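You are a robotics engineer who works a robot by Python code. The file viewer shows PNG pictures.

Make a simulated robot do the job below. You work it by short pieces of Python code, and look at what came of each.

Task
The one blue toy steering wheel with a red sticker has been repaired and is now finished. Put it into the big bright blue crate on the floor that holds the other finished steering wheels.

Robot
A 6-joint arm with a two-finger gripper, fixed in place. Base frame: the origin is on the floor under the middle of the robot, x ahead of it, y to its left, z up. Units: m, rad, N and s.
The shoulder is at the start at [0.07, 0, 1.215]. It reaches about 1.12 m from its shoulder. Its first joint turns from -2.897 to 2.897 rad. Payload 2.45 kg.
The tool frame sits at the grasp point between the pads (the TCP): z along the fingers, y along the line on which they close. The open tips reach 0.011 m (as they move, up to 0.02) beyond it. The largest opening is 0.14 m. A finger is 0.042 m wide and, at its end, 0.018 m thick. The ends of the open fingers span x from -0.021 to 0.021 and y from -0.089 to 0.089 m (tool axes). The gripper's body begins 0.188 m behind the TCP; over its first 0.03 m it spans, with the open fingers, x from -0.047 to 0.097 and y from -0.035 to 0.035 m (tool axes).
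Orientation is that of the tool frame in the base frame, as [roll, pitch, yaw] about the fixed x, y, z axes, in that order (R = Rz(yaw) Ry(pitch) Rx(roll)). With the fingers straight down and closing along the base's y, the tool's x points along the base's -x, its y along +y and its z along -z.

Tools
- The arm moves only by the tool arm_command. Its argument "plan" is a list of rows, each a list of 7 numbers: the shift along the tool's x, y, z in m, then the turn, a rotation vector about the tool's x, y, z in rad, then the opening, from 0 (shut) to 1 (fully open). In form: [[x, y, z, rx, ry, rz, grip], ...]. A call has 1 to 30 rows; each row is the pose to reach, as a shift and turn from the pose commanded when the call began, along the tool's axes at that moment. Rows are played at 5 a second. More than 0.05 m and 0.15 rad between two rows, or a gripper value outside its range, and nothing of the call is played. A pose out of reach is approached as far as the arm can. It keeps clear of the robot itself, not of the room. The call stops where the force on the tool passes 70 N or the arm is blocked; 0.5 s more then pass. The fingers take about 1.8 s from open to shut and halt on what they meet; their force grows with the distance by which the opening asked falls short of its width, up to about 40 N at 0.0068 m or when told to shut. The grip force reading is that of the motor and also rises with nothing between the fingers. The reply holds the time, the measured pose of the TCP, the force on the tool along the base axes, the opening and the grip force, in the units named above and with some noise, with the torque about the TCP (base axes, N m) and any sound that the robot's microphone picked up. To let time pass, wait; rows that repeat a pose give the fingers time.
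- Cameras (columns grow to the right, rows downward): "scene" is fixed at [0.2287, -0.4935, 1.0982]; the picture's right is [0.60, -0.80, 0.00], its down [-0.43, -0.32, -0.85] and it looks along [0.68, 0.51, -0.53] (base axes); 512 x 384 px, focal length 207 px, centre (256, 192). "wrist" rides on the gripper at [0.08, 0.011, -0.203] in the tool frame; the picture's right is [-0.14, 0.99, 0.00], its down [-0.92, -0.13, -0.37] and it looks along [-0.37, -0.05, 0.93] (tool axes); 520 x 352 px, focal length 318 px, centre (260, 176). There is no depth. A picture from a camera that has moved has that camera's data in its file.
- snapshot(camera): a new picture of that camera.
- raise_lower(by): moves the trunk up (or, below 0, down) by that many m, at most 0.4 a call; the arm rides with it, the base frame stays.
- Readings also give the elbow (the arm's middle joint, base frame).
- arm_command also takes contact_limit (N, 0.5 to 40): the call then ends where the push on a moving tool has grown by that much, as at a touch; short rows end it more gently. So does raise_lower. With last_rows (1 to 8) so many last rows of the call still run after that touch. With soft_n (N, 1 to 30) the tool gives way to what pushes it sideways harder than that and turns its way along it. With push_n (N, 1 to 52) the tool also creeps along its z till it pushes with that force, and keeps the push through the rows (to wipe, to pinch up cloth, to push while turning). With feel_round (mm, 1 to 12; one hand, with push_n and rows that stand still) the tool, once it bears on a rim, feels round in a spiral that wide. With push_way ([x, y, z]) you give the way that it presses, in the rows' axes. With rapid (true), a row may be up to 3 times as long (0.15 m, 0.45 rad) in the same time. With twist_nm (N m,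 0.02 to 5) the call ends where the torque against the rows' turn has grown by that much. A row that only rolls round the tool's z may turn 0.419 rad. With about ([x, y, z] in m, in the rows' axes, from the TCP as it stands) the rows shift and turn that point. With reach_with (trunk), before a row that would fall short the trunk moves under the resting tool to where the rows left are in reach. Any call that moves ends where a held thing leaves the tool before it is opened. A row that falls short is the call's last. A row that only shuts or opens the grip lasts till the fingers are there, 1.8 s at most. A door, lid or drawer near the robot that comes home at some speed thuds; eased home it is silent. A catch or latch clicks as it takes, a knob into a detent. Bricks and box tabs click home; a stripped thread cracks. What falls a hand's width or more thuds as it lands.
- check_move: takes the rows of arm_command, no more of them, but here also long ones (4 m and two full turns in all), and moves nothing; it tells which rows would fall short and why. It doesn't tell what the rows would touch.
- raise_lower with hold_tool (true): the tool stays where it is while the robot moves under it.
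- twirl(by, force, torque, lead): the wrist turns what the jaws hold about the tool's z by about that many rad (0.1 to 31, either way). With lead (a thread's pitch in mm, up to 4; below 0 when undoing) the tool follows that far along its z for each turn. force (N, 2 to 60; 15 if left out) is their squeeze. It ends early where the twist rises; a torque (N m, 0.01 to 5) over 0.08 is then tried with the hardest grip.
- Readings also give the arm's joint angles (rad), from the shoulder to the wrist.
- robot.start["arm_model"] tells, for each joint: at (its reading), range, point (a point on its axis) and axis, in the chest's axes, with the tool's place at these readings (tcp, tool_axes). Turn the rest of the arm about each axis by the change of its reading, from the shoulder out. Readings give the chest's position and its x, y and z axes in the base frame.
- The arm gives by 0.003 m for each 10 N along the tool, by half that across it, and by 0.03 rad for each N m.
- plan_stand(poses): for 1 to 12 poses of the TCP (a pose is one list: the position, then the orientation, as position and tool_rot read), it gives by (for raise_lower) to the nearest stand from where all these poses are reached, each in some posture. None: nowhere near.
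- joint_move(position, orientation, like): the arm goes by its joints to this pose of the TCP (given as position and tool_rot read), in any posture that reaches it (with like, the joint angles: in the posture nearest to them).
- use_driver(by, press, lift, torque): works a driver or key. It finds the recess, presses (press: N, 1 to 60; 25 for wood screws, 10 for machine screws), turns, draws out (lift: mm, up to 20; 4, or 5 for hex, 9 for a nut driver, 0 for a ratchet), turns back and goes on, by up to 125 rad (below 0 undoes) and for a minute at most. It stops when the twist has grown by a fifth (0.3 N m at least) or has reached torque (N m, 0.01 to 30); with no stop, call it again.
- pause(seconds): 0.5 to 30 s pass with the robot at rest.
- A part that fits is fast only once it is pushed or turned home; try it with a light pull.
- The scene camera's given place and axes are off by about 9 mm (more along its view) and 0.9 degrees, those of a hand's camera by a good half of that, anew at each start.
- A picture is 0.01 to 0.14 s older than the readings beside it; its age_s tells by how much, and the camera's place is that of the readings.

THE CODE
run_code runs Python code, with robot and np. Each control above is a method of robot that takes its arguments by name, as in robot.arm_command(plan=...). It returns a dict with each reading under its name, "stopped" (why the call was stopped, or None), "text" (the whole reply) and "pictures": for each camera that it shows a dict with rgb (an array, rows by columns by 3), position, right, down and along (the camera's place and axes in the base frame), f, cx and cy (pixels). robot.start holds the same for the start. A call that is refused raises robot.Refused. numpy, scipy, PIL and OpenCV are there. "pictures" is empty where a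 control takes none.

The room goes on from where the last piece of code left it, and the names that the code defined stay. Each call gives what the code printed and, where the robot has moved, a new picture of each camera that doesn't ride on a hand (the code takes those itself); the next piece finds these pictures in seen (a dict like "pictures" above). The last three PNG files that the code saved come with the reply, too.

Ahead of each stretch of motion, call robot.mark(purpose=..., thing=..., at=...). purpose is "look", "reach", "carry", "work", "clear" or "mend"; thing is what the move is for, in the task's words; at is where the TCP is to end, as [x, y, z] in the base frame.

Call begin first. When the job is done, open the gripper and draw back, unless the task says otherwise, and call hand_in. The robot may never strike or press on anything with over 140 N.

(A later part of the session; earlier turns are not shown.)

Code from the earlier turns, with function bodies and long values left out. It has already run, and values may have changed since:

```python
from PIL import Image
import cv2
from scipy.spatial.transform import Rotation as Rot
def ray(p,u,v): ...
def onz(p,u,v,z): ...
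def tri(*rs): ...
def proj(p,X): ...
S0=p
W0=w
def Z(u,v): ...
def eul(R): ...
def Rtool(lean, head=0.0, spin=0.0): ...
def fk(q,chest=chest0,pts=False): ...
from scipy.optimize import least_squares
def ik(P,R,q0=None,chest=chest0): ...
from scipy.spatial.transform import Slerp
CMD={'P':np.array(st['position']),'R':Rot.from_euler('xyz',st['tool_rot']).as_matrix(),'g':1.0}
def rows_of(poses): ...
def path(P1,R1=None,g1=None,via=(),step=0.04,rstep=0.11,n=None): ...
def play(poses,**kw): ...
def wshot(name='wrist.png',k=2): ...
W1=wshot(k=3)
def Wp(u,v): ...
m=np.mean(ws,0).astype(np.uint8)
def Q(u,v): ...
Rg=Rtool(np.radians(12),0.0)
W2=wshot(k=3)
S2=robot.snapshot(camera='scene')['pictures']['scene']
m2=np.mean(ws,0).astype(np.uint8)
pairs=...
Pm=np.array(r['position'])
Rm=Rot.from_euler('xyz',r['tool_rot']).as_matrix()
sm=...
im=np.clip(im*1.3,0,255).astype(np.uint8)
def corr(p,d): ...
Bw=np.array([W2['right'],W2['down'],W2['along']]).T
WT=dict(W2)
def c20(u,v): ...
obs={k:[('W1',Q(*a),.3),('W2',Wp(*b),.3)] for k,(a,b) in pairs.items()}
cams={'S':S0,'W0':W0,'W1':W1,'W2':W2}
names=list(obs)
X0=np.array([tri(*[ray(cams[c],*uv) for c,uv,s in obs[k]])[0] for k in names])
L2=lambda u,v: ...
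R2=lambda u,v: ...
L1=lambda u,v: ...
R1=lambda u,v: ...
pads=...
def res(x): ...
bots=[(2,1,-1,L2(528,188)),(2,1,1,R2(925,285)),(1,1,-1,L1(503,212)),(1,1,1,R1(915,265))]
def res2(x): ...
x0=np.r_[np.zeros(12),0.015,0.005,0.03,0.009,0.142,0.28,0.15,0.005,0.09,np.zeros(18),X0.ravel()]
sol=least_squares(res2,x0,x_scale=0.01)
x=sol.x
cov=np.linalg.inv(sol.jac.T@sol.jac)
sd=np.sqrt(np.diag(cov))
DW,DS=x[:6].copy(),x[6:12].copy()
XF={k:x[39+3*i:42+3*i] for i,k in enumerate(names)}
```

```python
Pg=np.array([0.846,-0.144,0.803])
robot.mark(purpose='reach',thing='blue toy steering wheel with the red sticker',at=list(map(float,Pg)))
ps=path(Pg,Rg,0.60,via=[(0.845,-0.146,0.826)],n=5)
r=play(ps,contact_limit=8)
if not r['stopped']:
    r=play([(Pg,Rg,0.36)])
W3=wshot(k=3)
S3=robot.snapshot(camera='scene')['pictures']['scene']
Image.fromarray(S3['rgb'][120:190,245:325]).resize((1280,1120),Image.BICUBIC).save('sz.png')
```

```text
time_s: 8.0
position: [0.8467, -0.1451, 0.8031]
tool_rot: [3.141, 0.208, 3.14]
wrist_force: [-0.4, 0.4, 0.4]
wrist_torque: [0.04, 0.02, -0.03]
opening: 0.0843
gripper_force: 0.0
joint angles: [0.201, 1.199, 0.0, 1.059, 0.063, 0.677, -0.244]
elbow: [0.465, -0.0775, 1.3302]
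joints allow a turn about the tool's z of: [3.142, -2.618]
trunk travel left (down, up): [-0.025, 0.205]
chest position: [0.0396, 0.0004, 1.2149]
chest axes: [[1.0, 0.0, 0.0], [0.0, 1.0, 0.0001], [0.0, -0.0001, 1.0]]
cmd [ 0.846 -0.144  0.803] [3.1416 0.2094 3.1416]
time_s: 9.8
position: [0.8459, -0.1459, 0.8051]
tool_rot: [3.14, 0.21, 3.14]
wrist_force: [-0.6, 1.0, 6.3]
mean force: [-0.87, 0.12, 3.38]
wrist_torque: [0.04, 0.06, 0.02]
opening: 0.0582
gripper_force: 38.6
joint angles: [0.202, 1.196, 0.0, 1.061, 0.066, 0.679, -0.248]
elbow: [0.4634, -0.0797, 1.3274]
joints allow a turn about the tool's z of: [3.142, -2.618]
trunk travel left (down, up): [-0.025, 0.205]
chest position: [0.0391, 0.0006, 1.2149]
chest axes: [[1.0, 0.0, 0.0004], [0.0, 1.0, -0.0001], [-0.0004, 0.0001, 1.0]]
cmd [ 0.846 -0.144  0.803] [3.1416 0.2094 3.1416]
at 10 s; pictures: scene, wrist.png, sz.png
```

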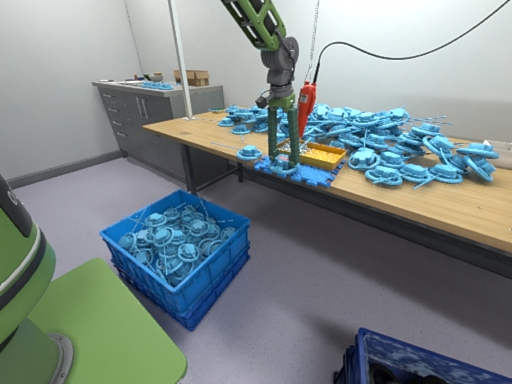

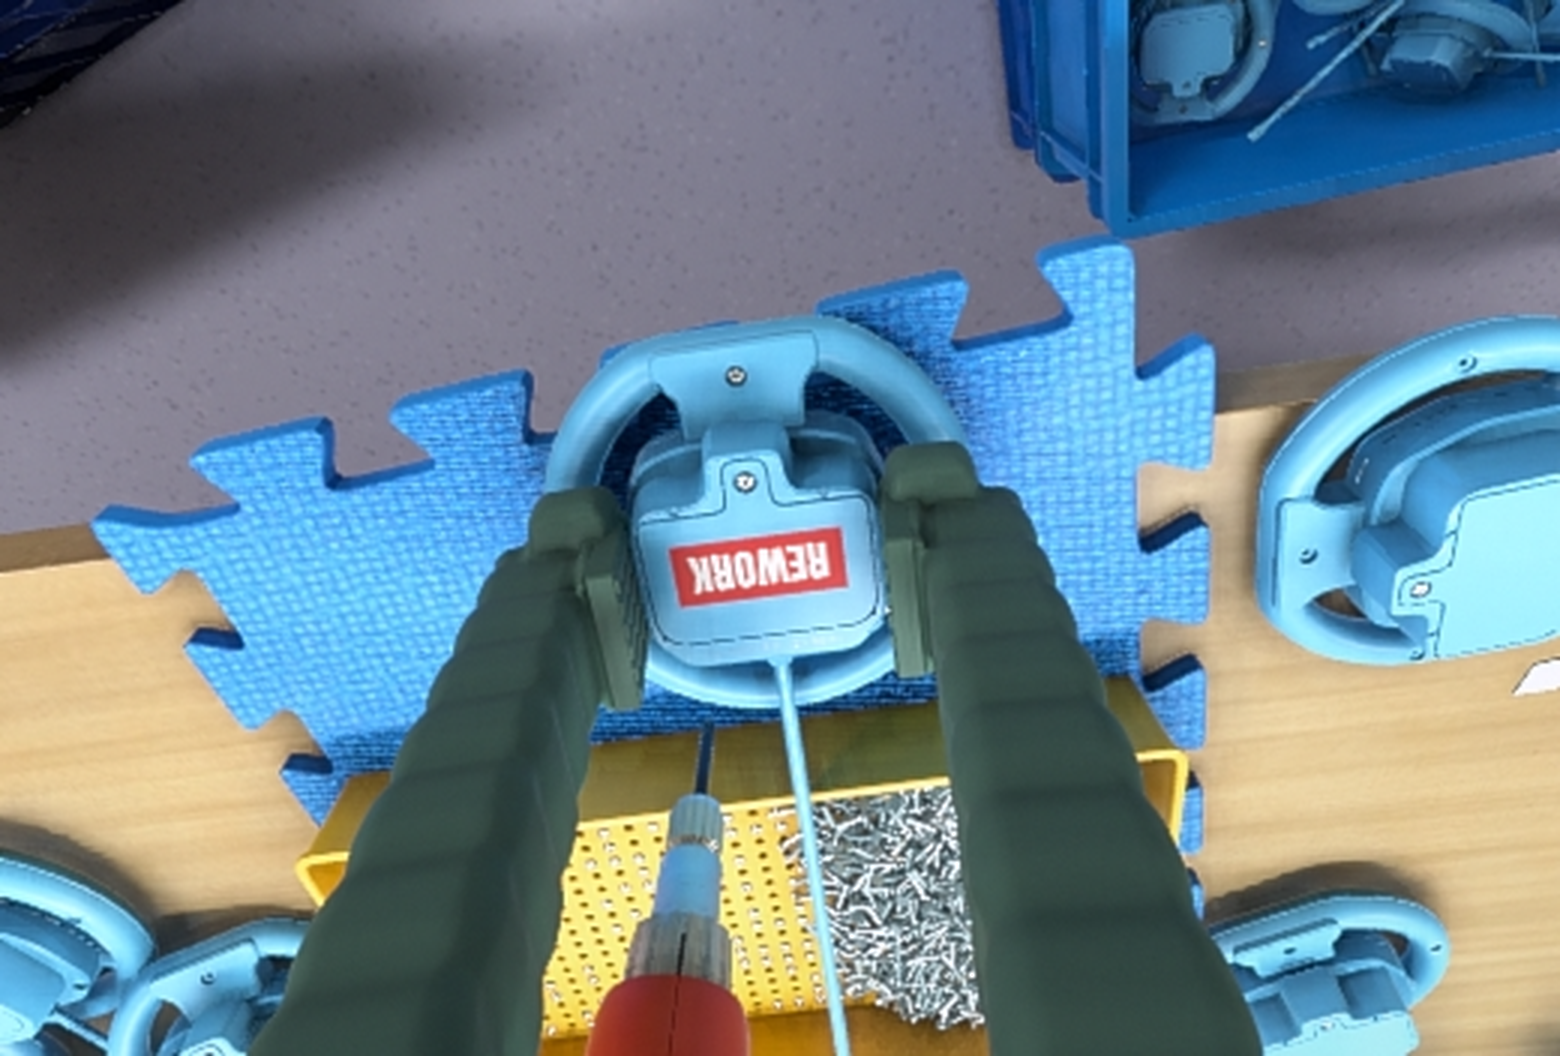

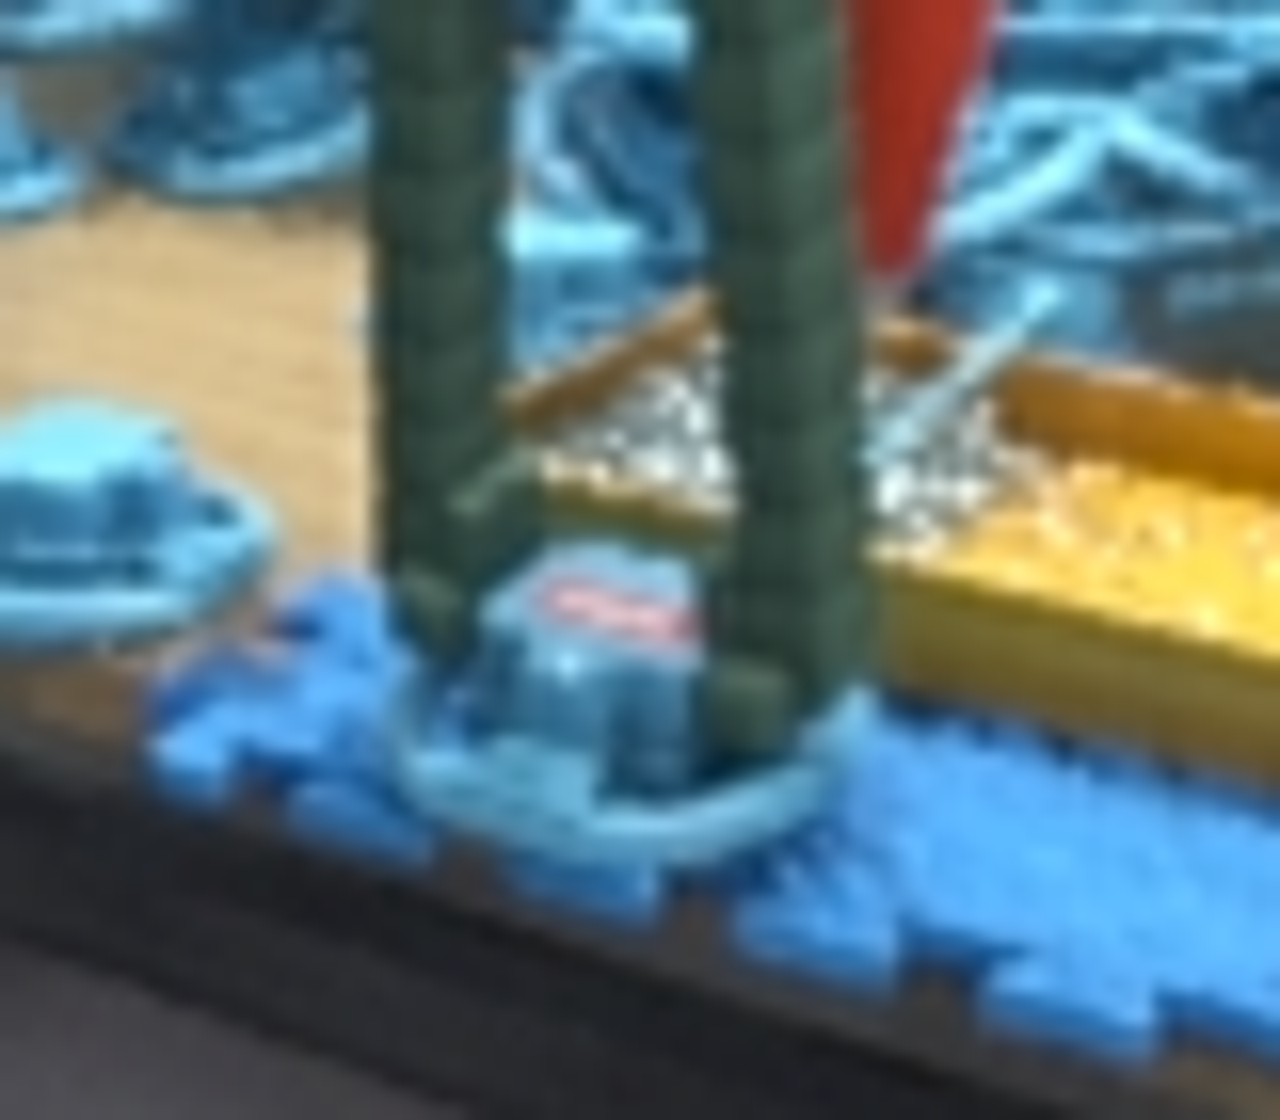

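```python
Sc=corr(S0,DS);W0c=corr(W0,DW)
def wz(u,v): return (210+u/5,10+v/5)
def sz(u,v): return (90+u/8,180+v/8)
H={}
for k,a,b in [('B rod tip',(613,755),(247,335)),('B rod root',(590,485),(585,485)),('B hub',(578,432),(652,505)),('A hub',(800,540),(375,625)),('A rod tip',(858,638),(187,598)),('G hub',(680,665),(395,445)),
  ('edge wheel',(570,760),(390,305)),('edge rod tip',(365,540),(800,250)),('H hub',(700,425),(610,640)),('I hub',(410,615),(765,245)),('J hub',(635,550),(505,510)),('K hub',(420,430),(945,375)),('L hub',(930,540),(350,755)),('M hub',(1015,540),(245,795)),('D hub',(870,355),(545,835)),('C hub',(520,285),(950,585)),('E hub',(280,490),(955,180))]:
    H[k],e=tri(ray(Sc,*sz(*a)),ray(W0c,*wz(*b)));print(k,H[k],round(e[0],4))
W3c=corr(W3,DW);W2c=corr(W2,DW)
print('bit',tri(ray(W3c,*Wp(708,727)),ray(W2c,*Wp(736,606))),'chuck',tri(ray(W3c,*Wp(700,795)),ray(W2c,*Wp(729,658))))
# heap seen from above, drawn on the plane z=0.29
def ortho(p,z,x0=0.35,x1=0.95,y0=0.03,y1=0.73,s=1800):
    ys,xs=np.meshgrid(np.arange(y0,y1,1/s),np.arange(x0,x1,1/s))
    D=np.stack([xs,ys,np.full_like(xs,z)],-1)-p['position'];d=D@p['along']
    u=p['cx']+p['f']*(D@p['right'])/d-0.5;v=p['cy']+p['f']*(D@p['down'])/d-0.5
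    im=cv2.remap(p['rgb'],u.astype(np.float32),v.astype(np.float32),cv2.INTER_CUBIC)
    for xx in np.arange(0.4,x1,0.1):
        for yy in np.arange(0.1,y1,0.1):
            c=(int((yy-y0)*s),int((xx-x0)*s));cv2.drawMarker(im,c,(255,255,0),cv2.MARKER_CROSS,10,1);cv2.putText(im,'%.1f,%.1f'%(xx,yy),(c[0]+3,c[1]-3),0,0.4,(255,255,0),1)
    return im
Image.fromarray(ortho(W0c,0.29)).save('a.png')
```

```text
B rod tip [0.4458 0.1669 0.3103] 0.001
B rod root [0.5381 0.3248 0.3432] 0.0004
B hub [0.5505 0.3531 0.3611] 0.0011
A hub [0.6048 0.2147 0.3086] 0.0005
A rod tip [0.5738 0.1173 0.3185] 0.0001
G hub [0.5206 0.2391 0.2542] 0.0015
edge wheel [0.4471 0.2456 0.2376] 0.0003
edge rod tip [0.4441 0.4492 0.2938] 0.0008
H hub [0.6235 0.3374 0.3237] 0.0021
I hub [0.448 0.456 0.212] 0.0031
J hub [0.5455 0.2906 0.3073] 0.0071
K hub [0.5175 0.5252 0.289 ] 0.0002
L hub [0.6904 0.1959 0.2523] 0.0046
M hub [0.7036 0.1306 0.2782] 0.0013
D hub [0.7292 0.2937 0.3326] 0.0007
C hub [0.6013 0.4918 0.382 ] 0.0026
E hub [0.4243 0.5188 0.3092] 0.0027
bit (array([ 0.8817, -0.1636,  0.8131]), [np.float64(0.0006548379210448113), np.float64(0.0006548379210448579)]) chuck (array([ 0.8847, -0.1656,  0.8311]), [np.float64(0.0004529416251309221), np.float64(0.00045294162513080454)])
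at 10 s; pictures: a.png
```

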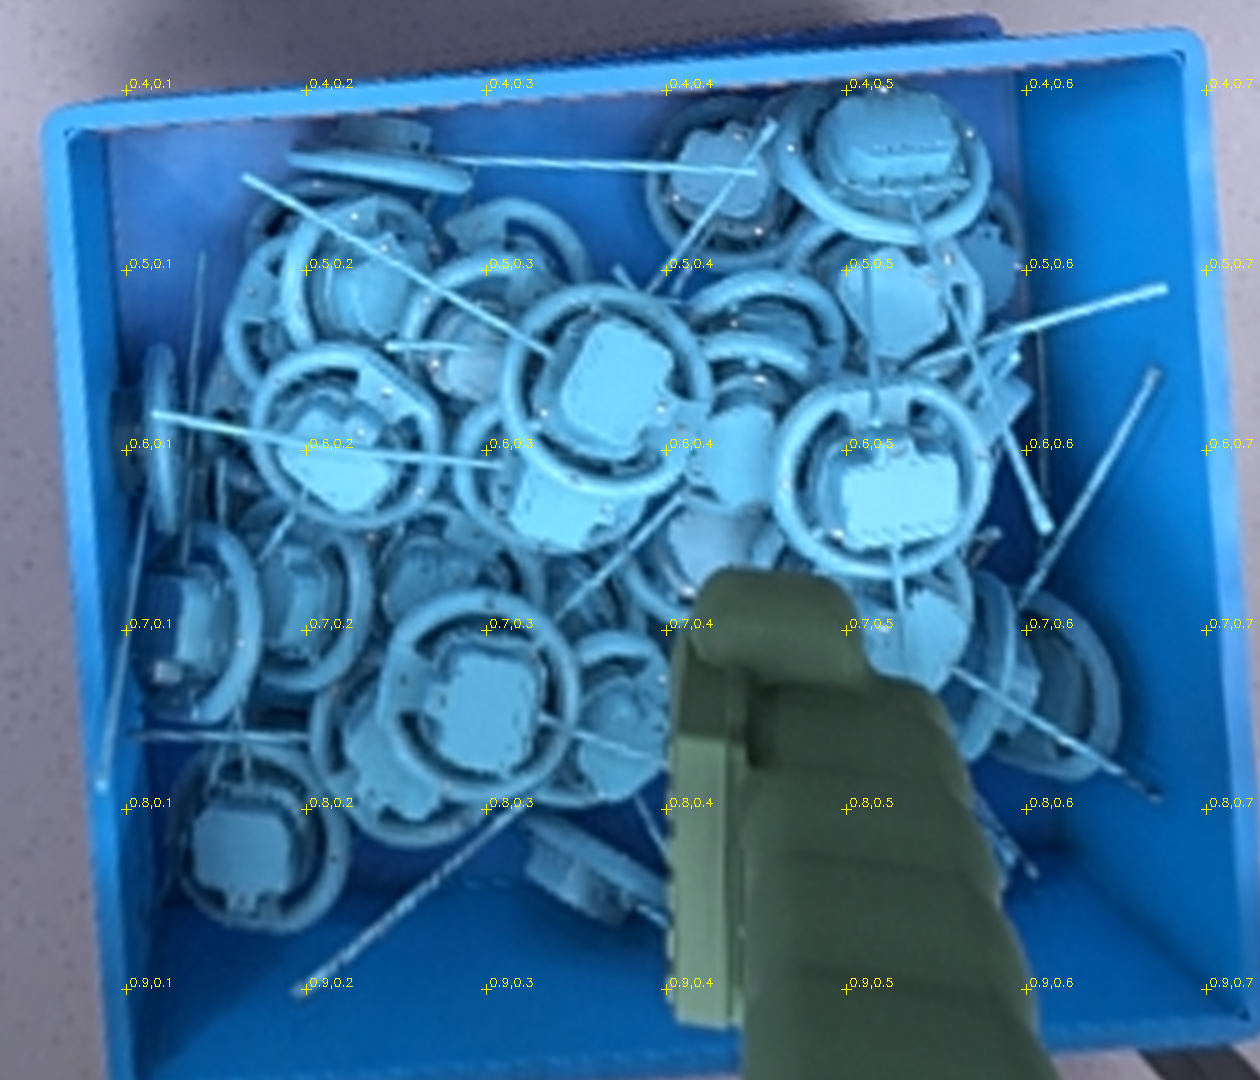

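```python
robot.mark(purpose='carry',thing='blue toy steering wheel with the red sticker',at=[0.515,0.15,0.31])
r=play(path((0.830,-0.1435,0.821),Rg,via=[(0.841,-0.144,0.812)],n=3))
W4=wshot(k=2)
S4=robot.snapshot(camera='scene')['pictures']['scene']
Image.fromarray(S4['rgb'][120:190,245:325]).resize((960,840),Image.BICUBIC).save('sz.png')
```

```text
time_s: 10.8
position: [0.8296, -0.1447, 0.821]
tool_rot: [3.14, 0.21, 3.14]
wrist_force: [0.7, 0.2, -0.7]
wrist_torque: [0.03, 0.02, 0.0]
opening: 0.0582
gripper_force: 38.2
joint angles: [0.206, 1.126, 0.0, 1.169, 0.072, 0.639, -0.257]
elbow: [0.4533, -0.0797, 1.3561]
joints allow a turn about the tool's z of: [3.142, -2.618]
trunk travel left (down, up): [-0.025, 0.205]
chest position: [0.0394, 0.0005, 1.2149]
chest axes: [[1.0, 0.0, 0.0002], [0.0, 1.0, 0.0], [-0.0002, 0.0, 1.0]]
cmd [ 0.83   -0.1435  0.821 ] [3.1416 0.2094 3.1416]
at 11 s; pictures: scene, wrist.png, sz.png
```

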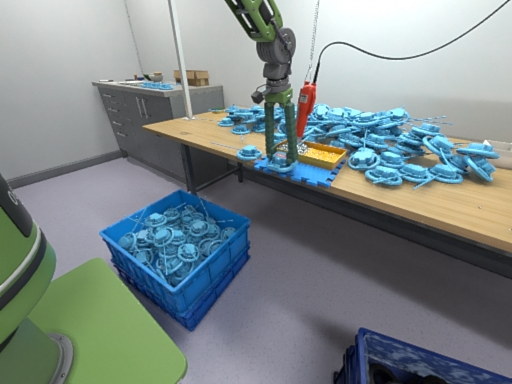

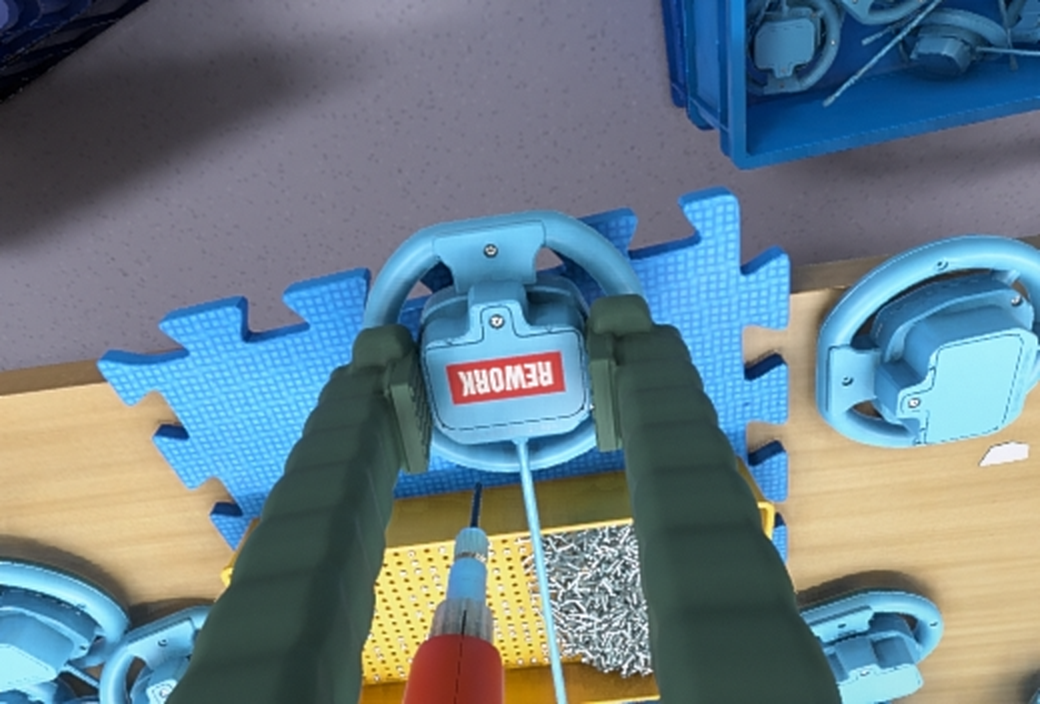

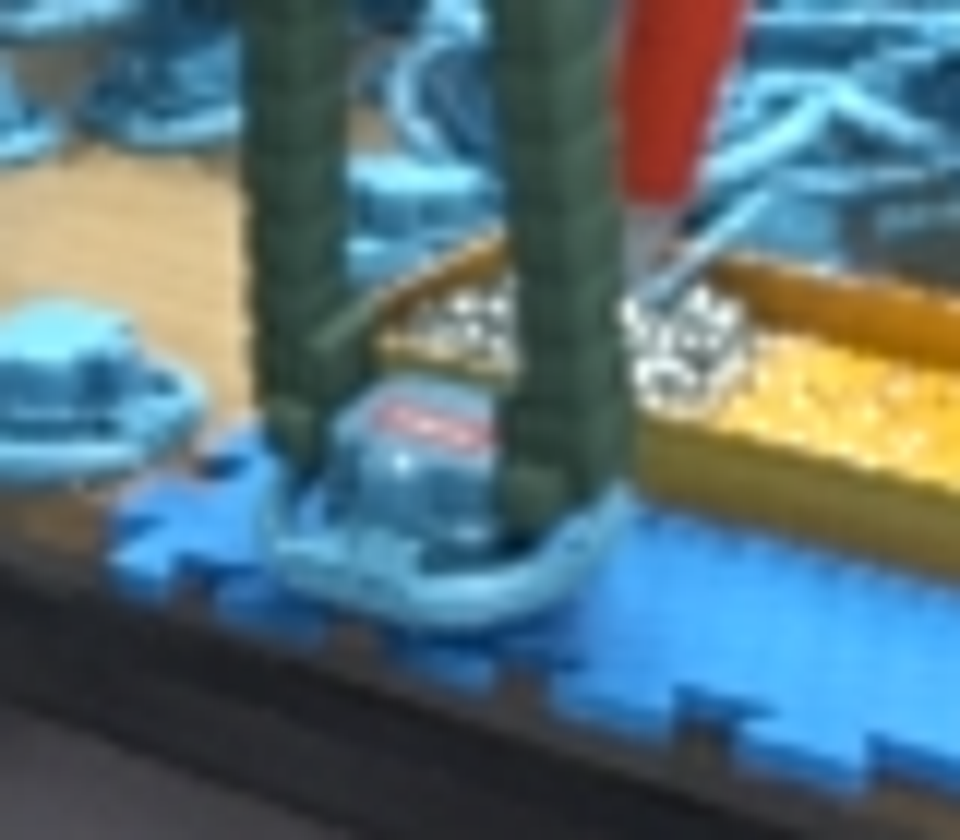

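```python
def Rhead(lean,az,head):
    # lean toward azimuth az, rod heading 'head'
    return Rtool(np.radians(lean),np.radians(az),-np.radians(head-az))
Rt=Rhead(8,19,35);print(-Rt[:,0],Rt[:,2])
Ph=np.array([0.515,0.155,0.47])
ps=path(Ph,Rt,via=[(0.77,-0.136,0.832),(0.68,-0.11,0.836),(0.585,-0.04,0.82),(0.53,0.065,0.71),(0.516,0.135,0.57)],step=0.045)
n=len(ps);sl=Slerp([0,1],Rot.from_matrix([Rg,Rt]))
L=np.r_[0,np.cumsum([np.linalg.norm(b[0]-a[0]) for a,b in zip([(CMD['P'],)]+ps[:-1],ps)])][1:]
f=np.clip((L-0.13)/(L[-1]-0.13),0,1);f=f*f*(3-2*f)
ps=[(P,sl(a).as_matrix(),g) for (P,_,g),a in zip(ps,f)]
rod_t=Rg.T@(XF['rodtip']-np.array([0.8459,-0.1459,0.805]));print(rod_t)
q=np.array(r['joint angles'])
for P,R,g in ps:
    q,e=ik(P,R,q);print(P,'rod tip',P+R@rod_t,np.round(q,2),round(e,4))
print(n,robot.check_move(plan=rows_of(ps))['text'])
for z in (0.42,0.38,0.34,0.32,0.30,0.29):
    q,e=ik(np.array([0.515,0.155,z]),Rt,q);print(z,np.round(q,2),round(e,4))
```

```text
[0.8103 0.5705 0.1338] [ 0.1316  0.0453 -0.9903]
[-0.2222  0.001   0.0357]
[ 0.8249 -0.143   0.8221] rod tip [ 1.0497 -0.142   0.8334] [ 0.21  1.12  0.    1.19  0.07  0.63 -0.26] 0.0
[ 0.8117 -0.1415  0.8248] rod tip [ 1.0365 -0.1405  0.8361] [ 0.21  1.08  0.    1.26  0.08  0.6  -0.27] 0.0
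[ 0.7904 -0.139   0.8289] rod tip [ 1.0152 -0.138   0.8402] [ 0.21  1.03  0.    1.36  0.08  0.55 -0.28] 0.0
[ 0.7609 -0.1344  0.8331] rod tip [ 0.9858 -0.1335  0.8444] [ 0.21  0.97  0.    1.49  0.09  0.48 -0.29] 0.0
[ 0.7236 -0.1259  0.8356] rod tip [ 0.9484 -0.1249  0.8469] [ 0.21  0.9   0.    1.64  0.11  0.4  -0.31] 0.0
[ 0.6824 -0.1111  0.836 ] rod tip [ 0.9072 -0.1095  0.8473] [ 0.2   0.83  0.    1.8   0.14  0.31 -0.33] 0.0
[ 0.6432 -0.0895  0.8349] rod tip [ 0.868  -0.0832  0.8456] [ 0.18  0.78  0.    1.94  0.18  0.22 -0.37] 0.0
[ 0.6083 -0.0629  0.8296] rod tip [ 0.8326 -0.0482  0.8394] [ 0.14  0.75  0.    2.05  0.24  0.14 -0.43] 0.0
[ 0.5797 -0.0339  0.8165] rod tip [ 0.8032 -0.0082  0.8251] [ 0.08  0.75  0.    2.13  0.36  0.07 -0.55] 0.0012
[ 0.5587 -0.0045  0.7937] rod tip [0.7804 0.0342 0.8009] [ 0.01  0.79  0.    2.17  0.39  0.   -0.56] 0.0064
[0.544  0.0244 0.7635] rod tip [0.7626 0.0778 0.7689] [-0.04  0.86  0.    2.19 -0.09 -0.09 -0.1 ] 0.0019
[0.5339 0.0519 0.7285] rod tip [0.7481 0.121  0.7319] [-0.1   0.94  0.    2.17 -0.07 -0.15 -0.13] 0.0
[0.5267 0.0772 0.6916] rod tip [0.7355 0.1615 0.6929] [-0.16  1.04  0.    2.13 -0.04 -0.19 -0.18] 0.0
[0.5216 0.0997 0.6538] rod tip [0.7243 0.1976 0.6531] [-0.21  1.13  0.    2.07 -0.02 -0.22 -0.21] 0.0
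[0.5182 0.1187 0.6149] rod tip [0.7148 0.2282 0.6125] [-0.26  1.23  0.    1.99 -0.01 -0.23 -0.24] 0.0
[0.5162 0.1336 0.5747] rod tip [0.7074 0.2523 0.5708] [-0.29  1.32  0.    1.91 -0.01 -0.24 -0.26] 0.0
[0.5153 0.143  0.5383] rod tip [0.7027 0.2677 0.5334] [-0.31  1.41  0.    1.82 -0.01 -0.23 -0.27] 0.0
[0.5151 0.1487 0.5091] rod tip [0.7004 0.2764 0.5037] [-0.32  1.48  0.    1.75 -0.   -0.23 -0.28] 0.0
[0.515  0.1522 0.4878] rod tip [0.6995 0.2811 0.4822] [-0.33  1.53  0.    1.69 -0.   -0.22 -0.28] 0.0
[0.515  0.1543 0.4748] rod tip [0.6992 0.2835 0.4691] [-0.33  1.56  0.    1.65  0.   -0.22 -0.28] 0.0
[0.515 0.155 0.47 ] rod tip [0.6992 0.2842 0.4644] [-0.33  1.58  0.    1.64  0.   -0.21 -0.28] 0.0
21 would fall short: row 10, 11, 12, 13, 14, 15, 16, 17, 18, 19, 20, 21 (row 10: the arm can't take that pose from this posture; short by 0.018 m and 0.017 rad; another posture of the arm reaches the last pose; with reach_with the robot looks for a place from which the rows are in reach)
0.42 [-0.33  1.7   0.    1.5   0.   -0.19 -0.28] 0.0
0.38 [-0.33  1.8   0.    1.37  0.   -0.16 -0.28] 0.0
0.34 [-0.33  1.91  0.    1.22  0.   -0.12 -0.28] 0.0
0.32 [-0.33  1.96  0.    1.13  0.   -0.09 -0.28] 0.0
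0.3 [-0.33  2.02  0.    1.04  0.01 -0.06 -0.28] 0.0
0.29 [-0.33  2.06  0.    0.99  0.01 -0.04 -0.28] 0.0003
at 11 s; pictures: scene
```

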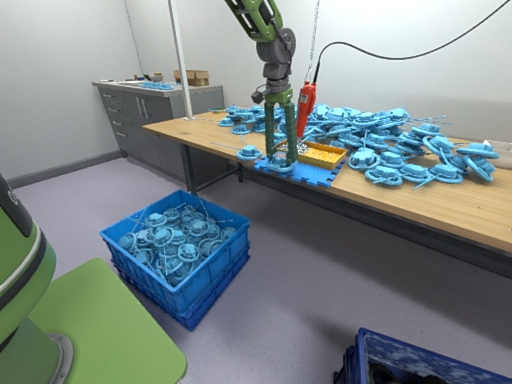

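```python
def azim(P): return np.degrees(np.arctan2(P[1]-0.0005,P[0]-0.0696))
sm_=lambda a:(lambda f:f*f*(3-2*f))(np.clip(a,0,1))
def carry(Ph,head,lean):
    ps=path(Ph,Rg,via=[(0.77,-0.136,0.832),(0.68,-0.11,0.837),(0.58,-0.04,0.823),(0.527,0.065,0.71),(0.516,0.135,0.57)],step=0.045)
    L=np.cumsum([np.linalg.norm(b[0]-a[0]) for a,b in zip([(CMD['P'],)]+ps[:-1],ps)])
    out=[]
    for (P,_,g),l in zip(ps,L):
        b=sm_((l-0.13)/(L[-1]-0.13))
        out.append((P,Rhead(12+(lean-12)*b,azim(P)*sm_(l/0.18),head*b),g))
    return out
ps=carry(Ph,35,12)
q=np.array(r['joint angles'])
for P,R,g in ps:
    q,e=ik(P,R,q);print(P,'rod tip',P+R@rod_t,np.round(q,2),round(e,4))
print(len(ps),robot.check_move(plan=rows_of(ps))['text'])
```

```text
[ 0.8253 -0.143   0.822 ] rod tip [ 1.0501 -0.142   0.8333] [ 0.21  1.12  0.    1.19  0.07  0.64 -0.26] 0.0
[ 0.8131 -0.1417  0.8245] rod tip [ 1.0379 -0.1407  0.8358] [ 0.21  1.08  0.    1.25  0.07  0.6  -0.26] 0.0
[ 0.7934 -0.1394  0.8283] rod tip [ 1.0183 -0.1385  0.8396] [ 0.21  1.04  0.    1.35  0.07  0.55 -0.27] 0.0
[ 0.7664 -0.1354  0.8325] rod tip [ 0.9913 -0.1346  0.8437] [ 0.21  0.98  0.    1.47  0.07  0.49 -0.26] 0.0
[ 0.7322 -0.1281  0.8355] rod tip [ 0.957  -0.1274  0.8465] [ 0.2   0.91  0.    1.61  0.05  0.41 -0.24] 0.0
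[ 0.6927 -0.1153  0.8368] rod tip [ 0.9175 -0.1146  0.8475] [ 0.19  0.85  0.    1.76  0.02  0.32 -0.2 ] 0.0
[ 0.6538 -0.0968  0.8372] rod tip [ 0.8786 -0.0928  0.8477] [ 0.17  0.79  0.    1.9   0.    0.24 -0.18] 0.0
[ 0.6177 -0.0734  0.8349] rod tip [ 0.8423 -0.0624  0.8454] [ 0.13  0.75  0.    2.03  0.    0.15 -0.18] 0.0
[ 0.5868 -0.047   0.8265] rod tip [ 0.8107 -0.0263  0.837 ] [ 0.09  0.73  0.    2.13  0.    0.07 -0.18] 0.0
[ 0.5632 -0.0193  0.8089] rod tip [0.7857 0.0129 0.8194] [ 0.04  0.75  0.    2.19  0.   -0.01 -0.18] 0.0
[0.5465 0.0085 0.7828] rod tip [0.7667 0.054  0.7933] [-0.02  0.81  0.    2.22 -0.   -0.1  -0.18] 0.0
[0.5353 0.0356 0.7507] rod tip [0.7519 0.0959 0.7611] [-0.08  0.89  0.    2.22 -0.   -0.18 -0.19] 0.0
[0.5279 0.0613 0.7154] rod tip [0.7398 0.1366 0.7257] [-0.13  0.98  0.    2.19 -0.   -0.24 -0.21] 0.0
[0.5228 0.0848 0.6792] rod tip [0.7291 0.1742 0.6893] [-0.18  1.07  0.    2.15 -0.   -0.29 -0.22] 0.0
[0.5193 0.1055 0.6425] rod tip [0.7198 0.2073 0.6525] [-0.23  1.17  0.    2.09 -0.   -0.32 -0.24] 0.0
[0.5171 0.1228 0.6049] rod tip [0.712  0.235  0.6147] [-0.27  1.26  0.    2.01 -0.   -0.34 -0.25] 0.0
[0.5159 0.136  0.5665] rod tip [0.7059 0.2563 0.5761] [-0.29  1.35  0.    1.93 -0.   -0.35 -0.27] 0.0
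[0.5154 0.1442 0.5329] rod tip [0.7021 0.2695 0.5423] [-0.31  1.43  0.    1.85 -0.   -0.35 -0.28] 0.0
[0.5152 0.1492 0.506 ] rod tip [0.7002 0.2771 0.5154] [-0.32  1.5   0.    1.78 -0.   -0.35 -0.28] 0.0
[0.5151 0.1524 0.4864] rod tip [0.6994 0.2813 0.4959] [-0.33  1.55  0.    1.73 -0.   -0.35 -0.28] 0.0
[0.515  0.1543 0.4744] rod tip [0.6991 0.2835 0.4839] [-0.33  1.57  0.    1.7  -0.   -0.34 -0.28] 0.0
[0.515 0.155 0.47 ] rod tip [0.6991 0.2842 0.4795] [-0.33  1.59  0.    1.69 -0.   -0.34 -0.28] 0.0
22 every row is in reach
at 11 s; pictures: scene
```

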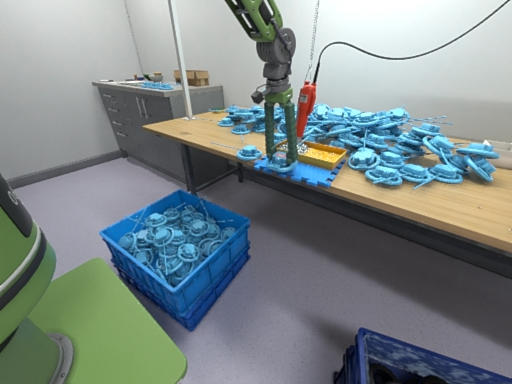

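```python
Ph=np.array([0.515,0.153,0.49])
ps=carry(Ph,35,12)
c=robot.check_move(plan=rows_of(ps))['text'];print(c)
assert c.startswith('every row')
robot.mark(purpose='carry',thing='blue toy steering wheel with the red sticker',at=[0.515,0.15,0.31])
r=play(ps)
W5=wshot(k=3)
S5=robot.snapshot(camera='scene')['pictures']['scene']
Image.fromarray(S5['rgb'][150:340,90:260]).resize((1190,1330),Image.BICUBIC).save('sz.png')
```

```text
every row is in reach
time_s: 15.3
position: [0.516, 0.1523, 0.4886]
tool_rot: [-3.082, 0.2, -2.521]
wrist_force: [-0.6, 0.4, -0.1]
wrist_torque: [0.01, -0.03, 0.01]
opening: 0.0582
gripper_force: 38.4
joint angles: [-0.328, 1.541, 0.0, 1.737, -0.003, -0.346, -0.283]
elbow: [0.4643, 0.1322, 1.1917]
joints allow a turn about the tool's z of: [3.316, -2.618]
trunk travel left (down, up): [-0.025, 0.205]
chest position: [0.0397, 0.0005, 1.2149]
chest axes: [[1.0, 0.0, -0.0001], [0.0, 1.0, 0.0], [0.0001, 0.0, 1.0]]
cmd [0.515 0.153 0.49 ] [-3.0827  0.2011 -2.5248]
at 15 s; pictures: scene, wrist.png, sz.png
```

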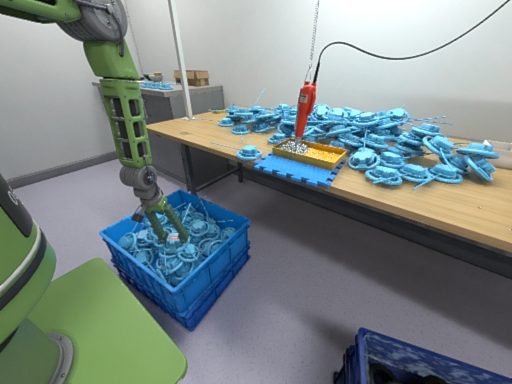

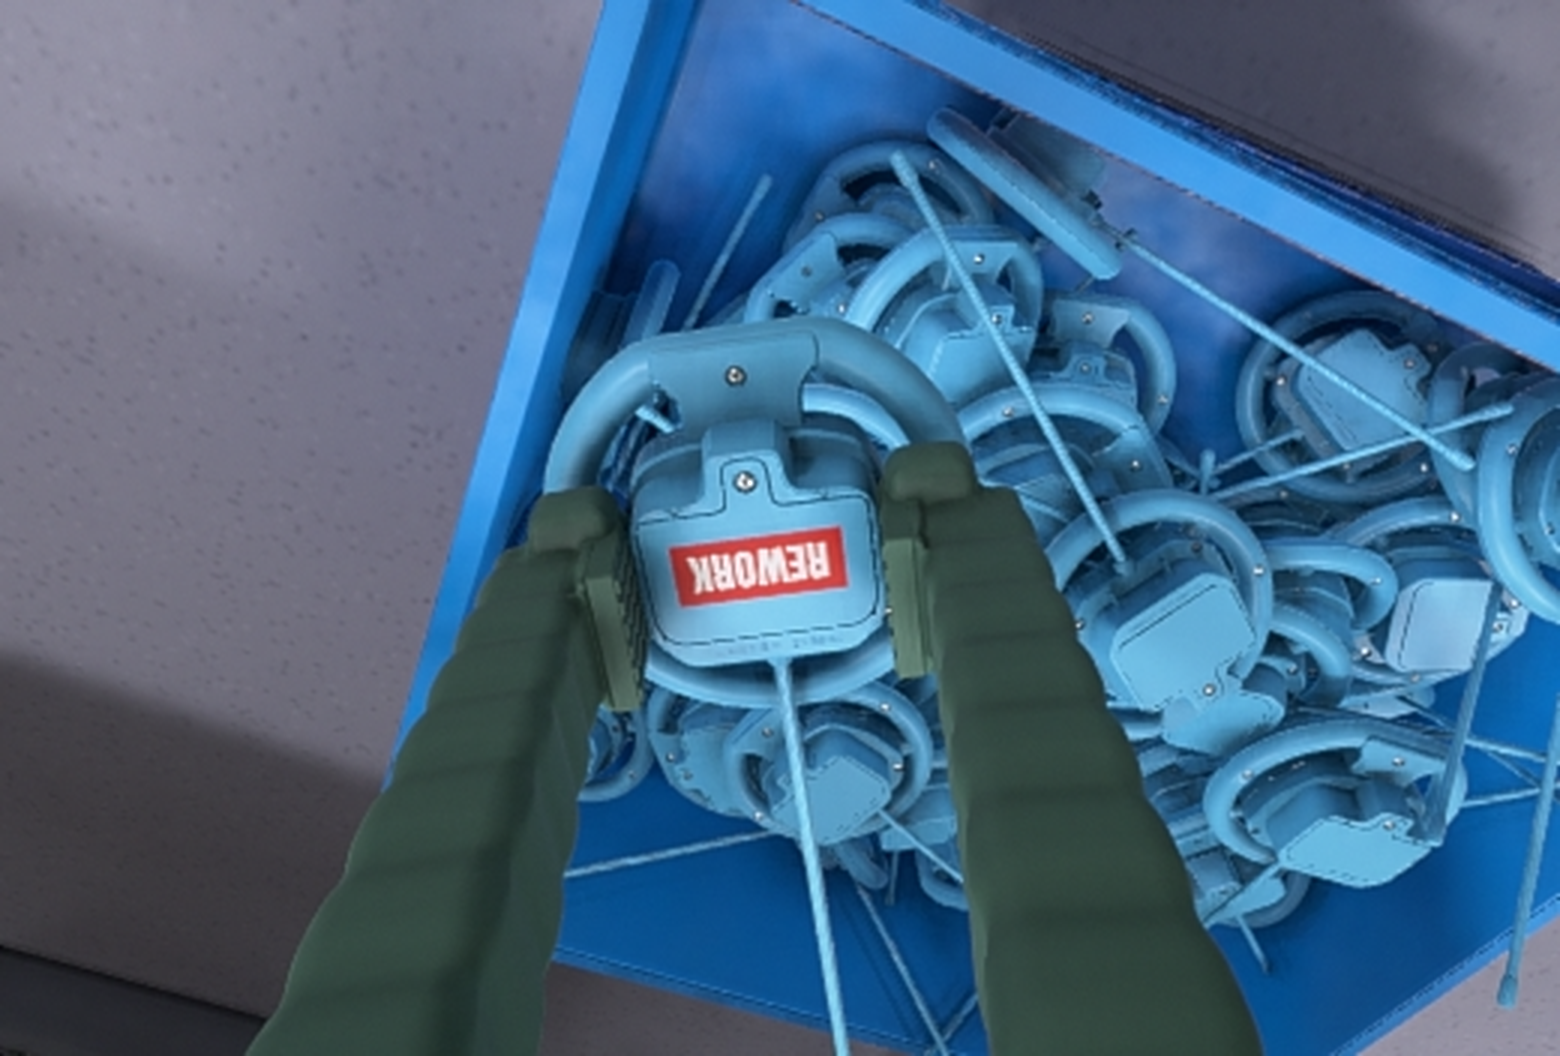

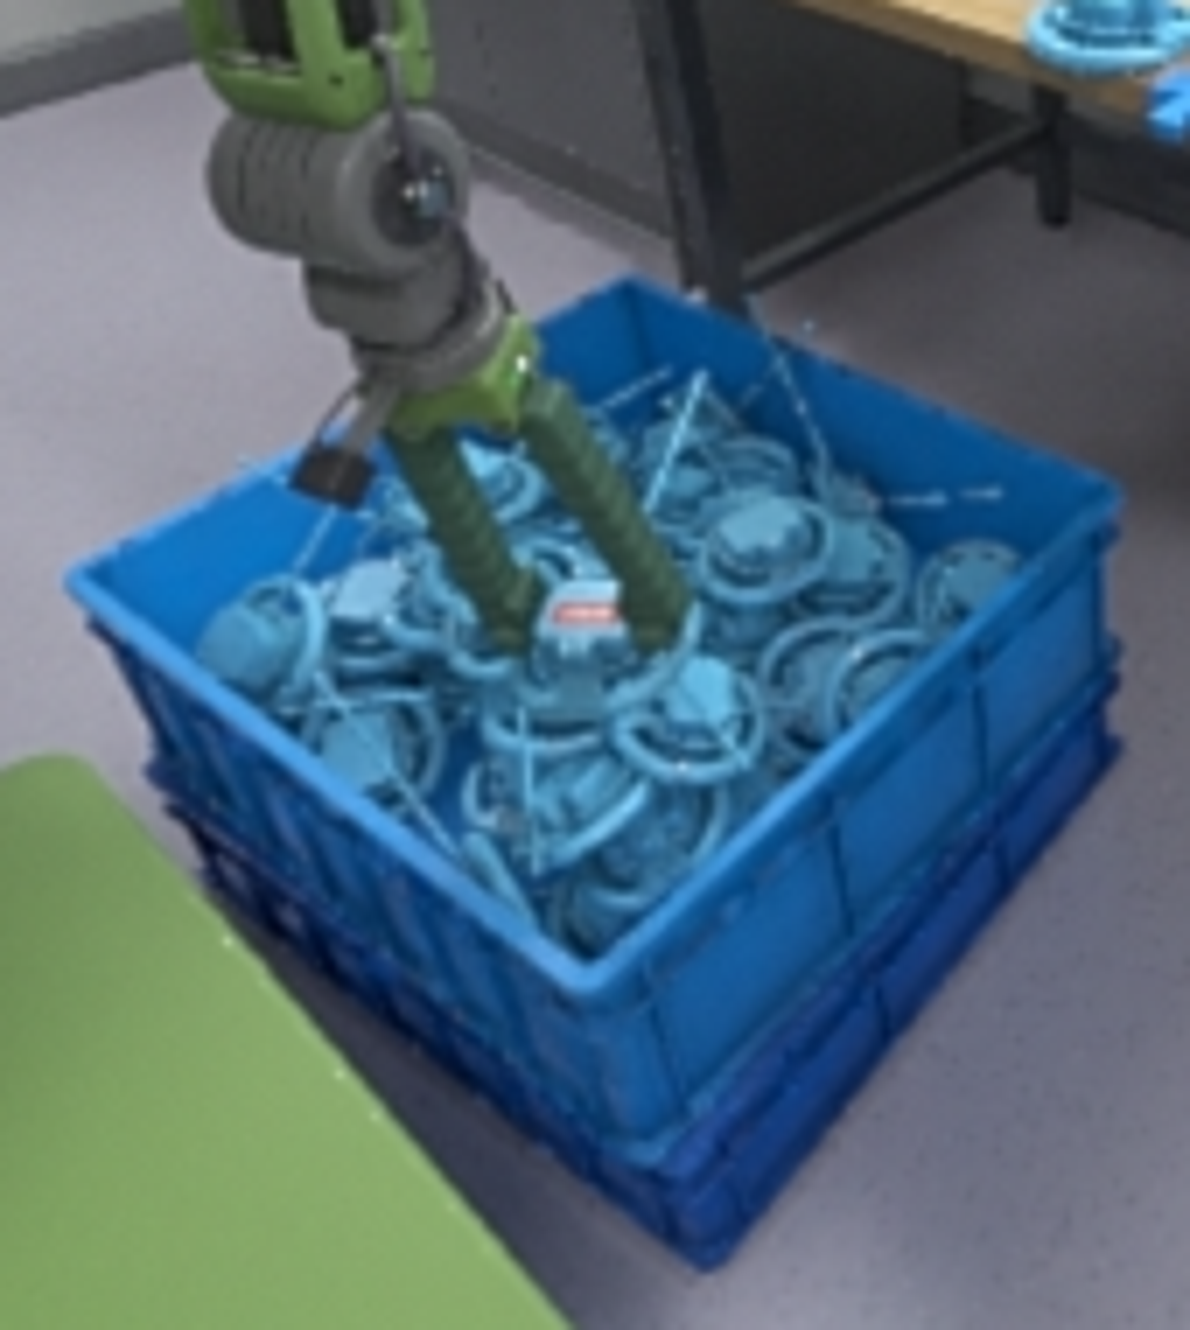

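```python
def enh(a,k,g=1.0):
    a=cv2.resize(a,None,fx=k,fy=k,interpolation=cv2.INTER_LANCZOS4).astype(float)
    y=0.6*a[...,0]+0.4*a[...,1]
    lo_,hi_=np.percentile(y,[1,99.8]);y=np.clip((y-lo_)/(hi_-lo_),0,1)**g*255
    return np.dstack([y*0.85,y,y]).astype(np.uint8)
def grid(im,step=100):
    im=im.copy()
    for u in range(0,im.shape[1],step):
        cv2.putText(im,str(u),(u+2,12),0,0.4,(255,255,0),1)
        for v in range(0,im.shape[0],step): cv2.drawMarker(im,(u,v),(255,255,0),cv2.MARKER_CROSS,6,1)
    for v in range(0,im.shape[0],step): cv2.putText(im,str(v),(2,v+12),0,0.4,(255,255,0),1)
    return im
s0m=(S0['rgb'].astype(float)+sm+S3['rgb']+S4['rgb']+S2['rgb'])/5
s0m=s0m.astype(np.uint8)
A0=enh(W0['rgb'][55:225,235:375],9,0.8);B0=enh(s0m[210:290,145:240],15,0.8)
Image.fromarray(grid(A0)).save('a.png');Image.fromarray(grid(B0)).save('b.png')
m5=np.mean([robot.snapshot(camera='wrist')['pictures']['wrist']['rgb'].astype(float) for _ in range(4)],0).astype(np.uint8)
Image.fromarray(grid(enh(m5[25:300,190:470],5,0.8))).save('c.png')
```

```text
at 15 s; pictures: a.png, b.png, c.png
```

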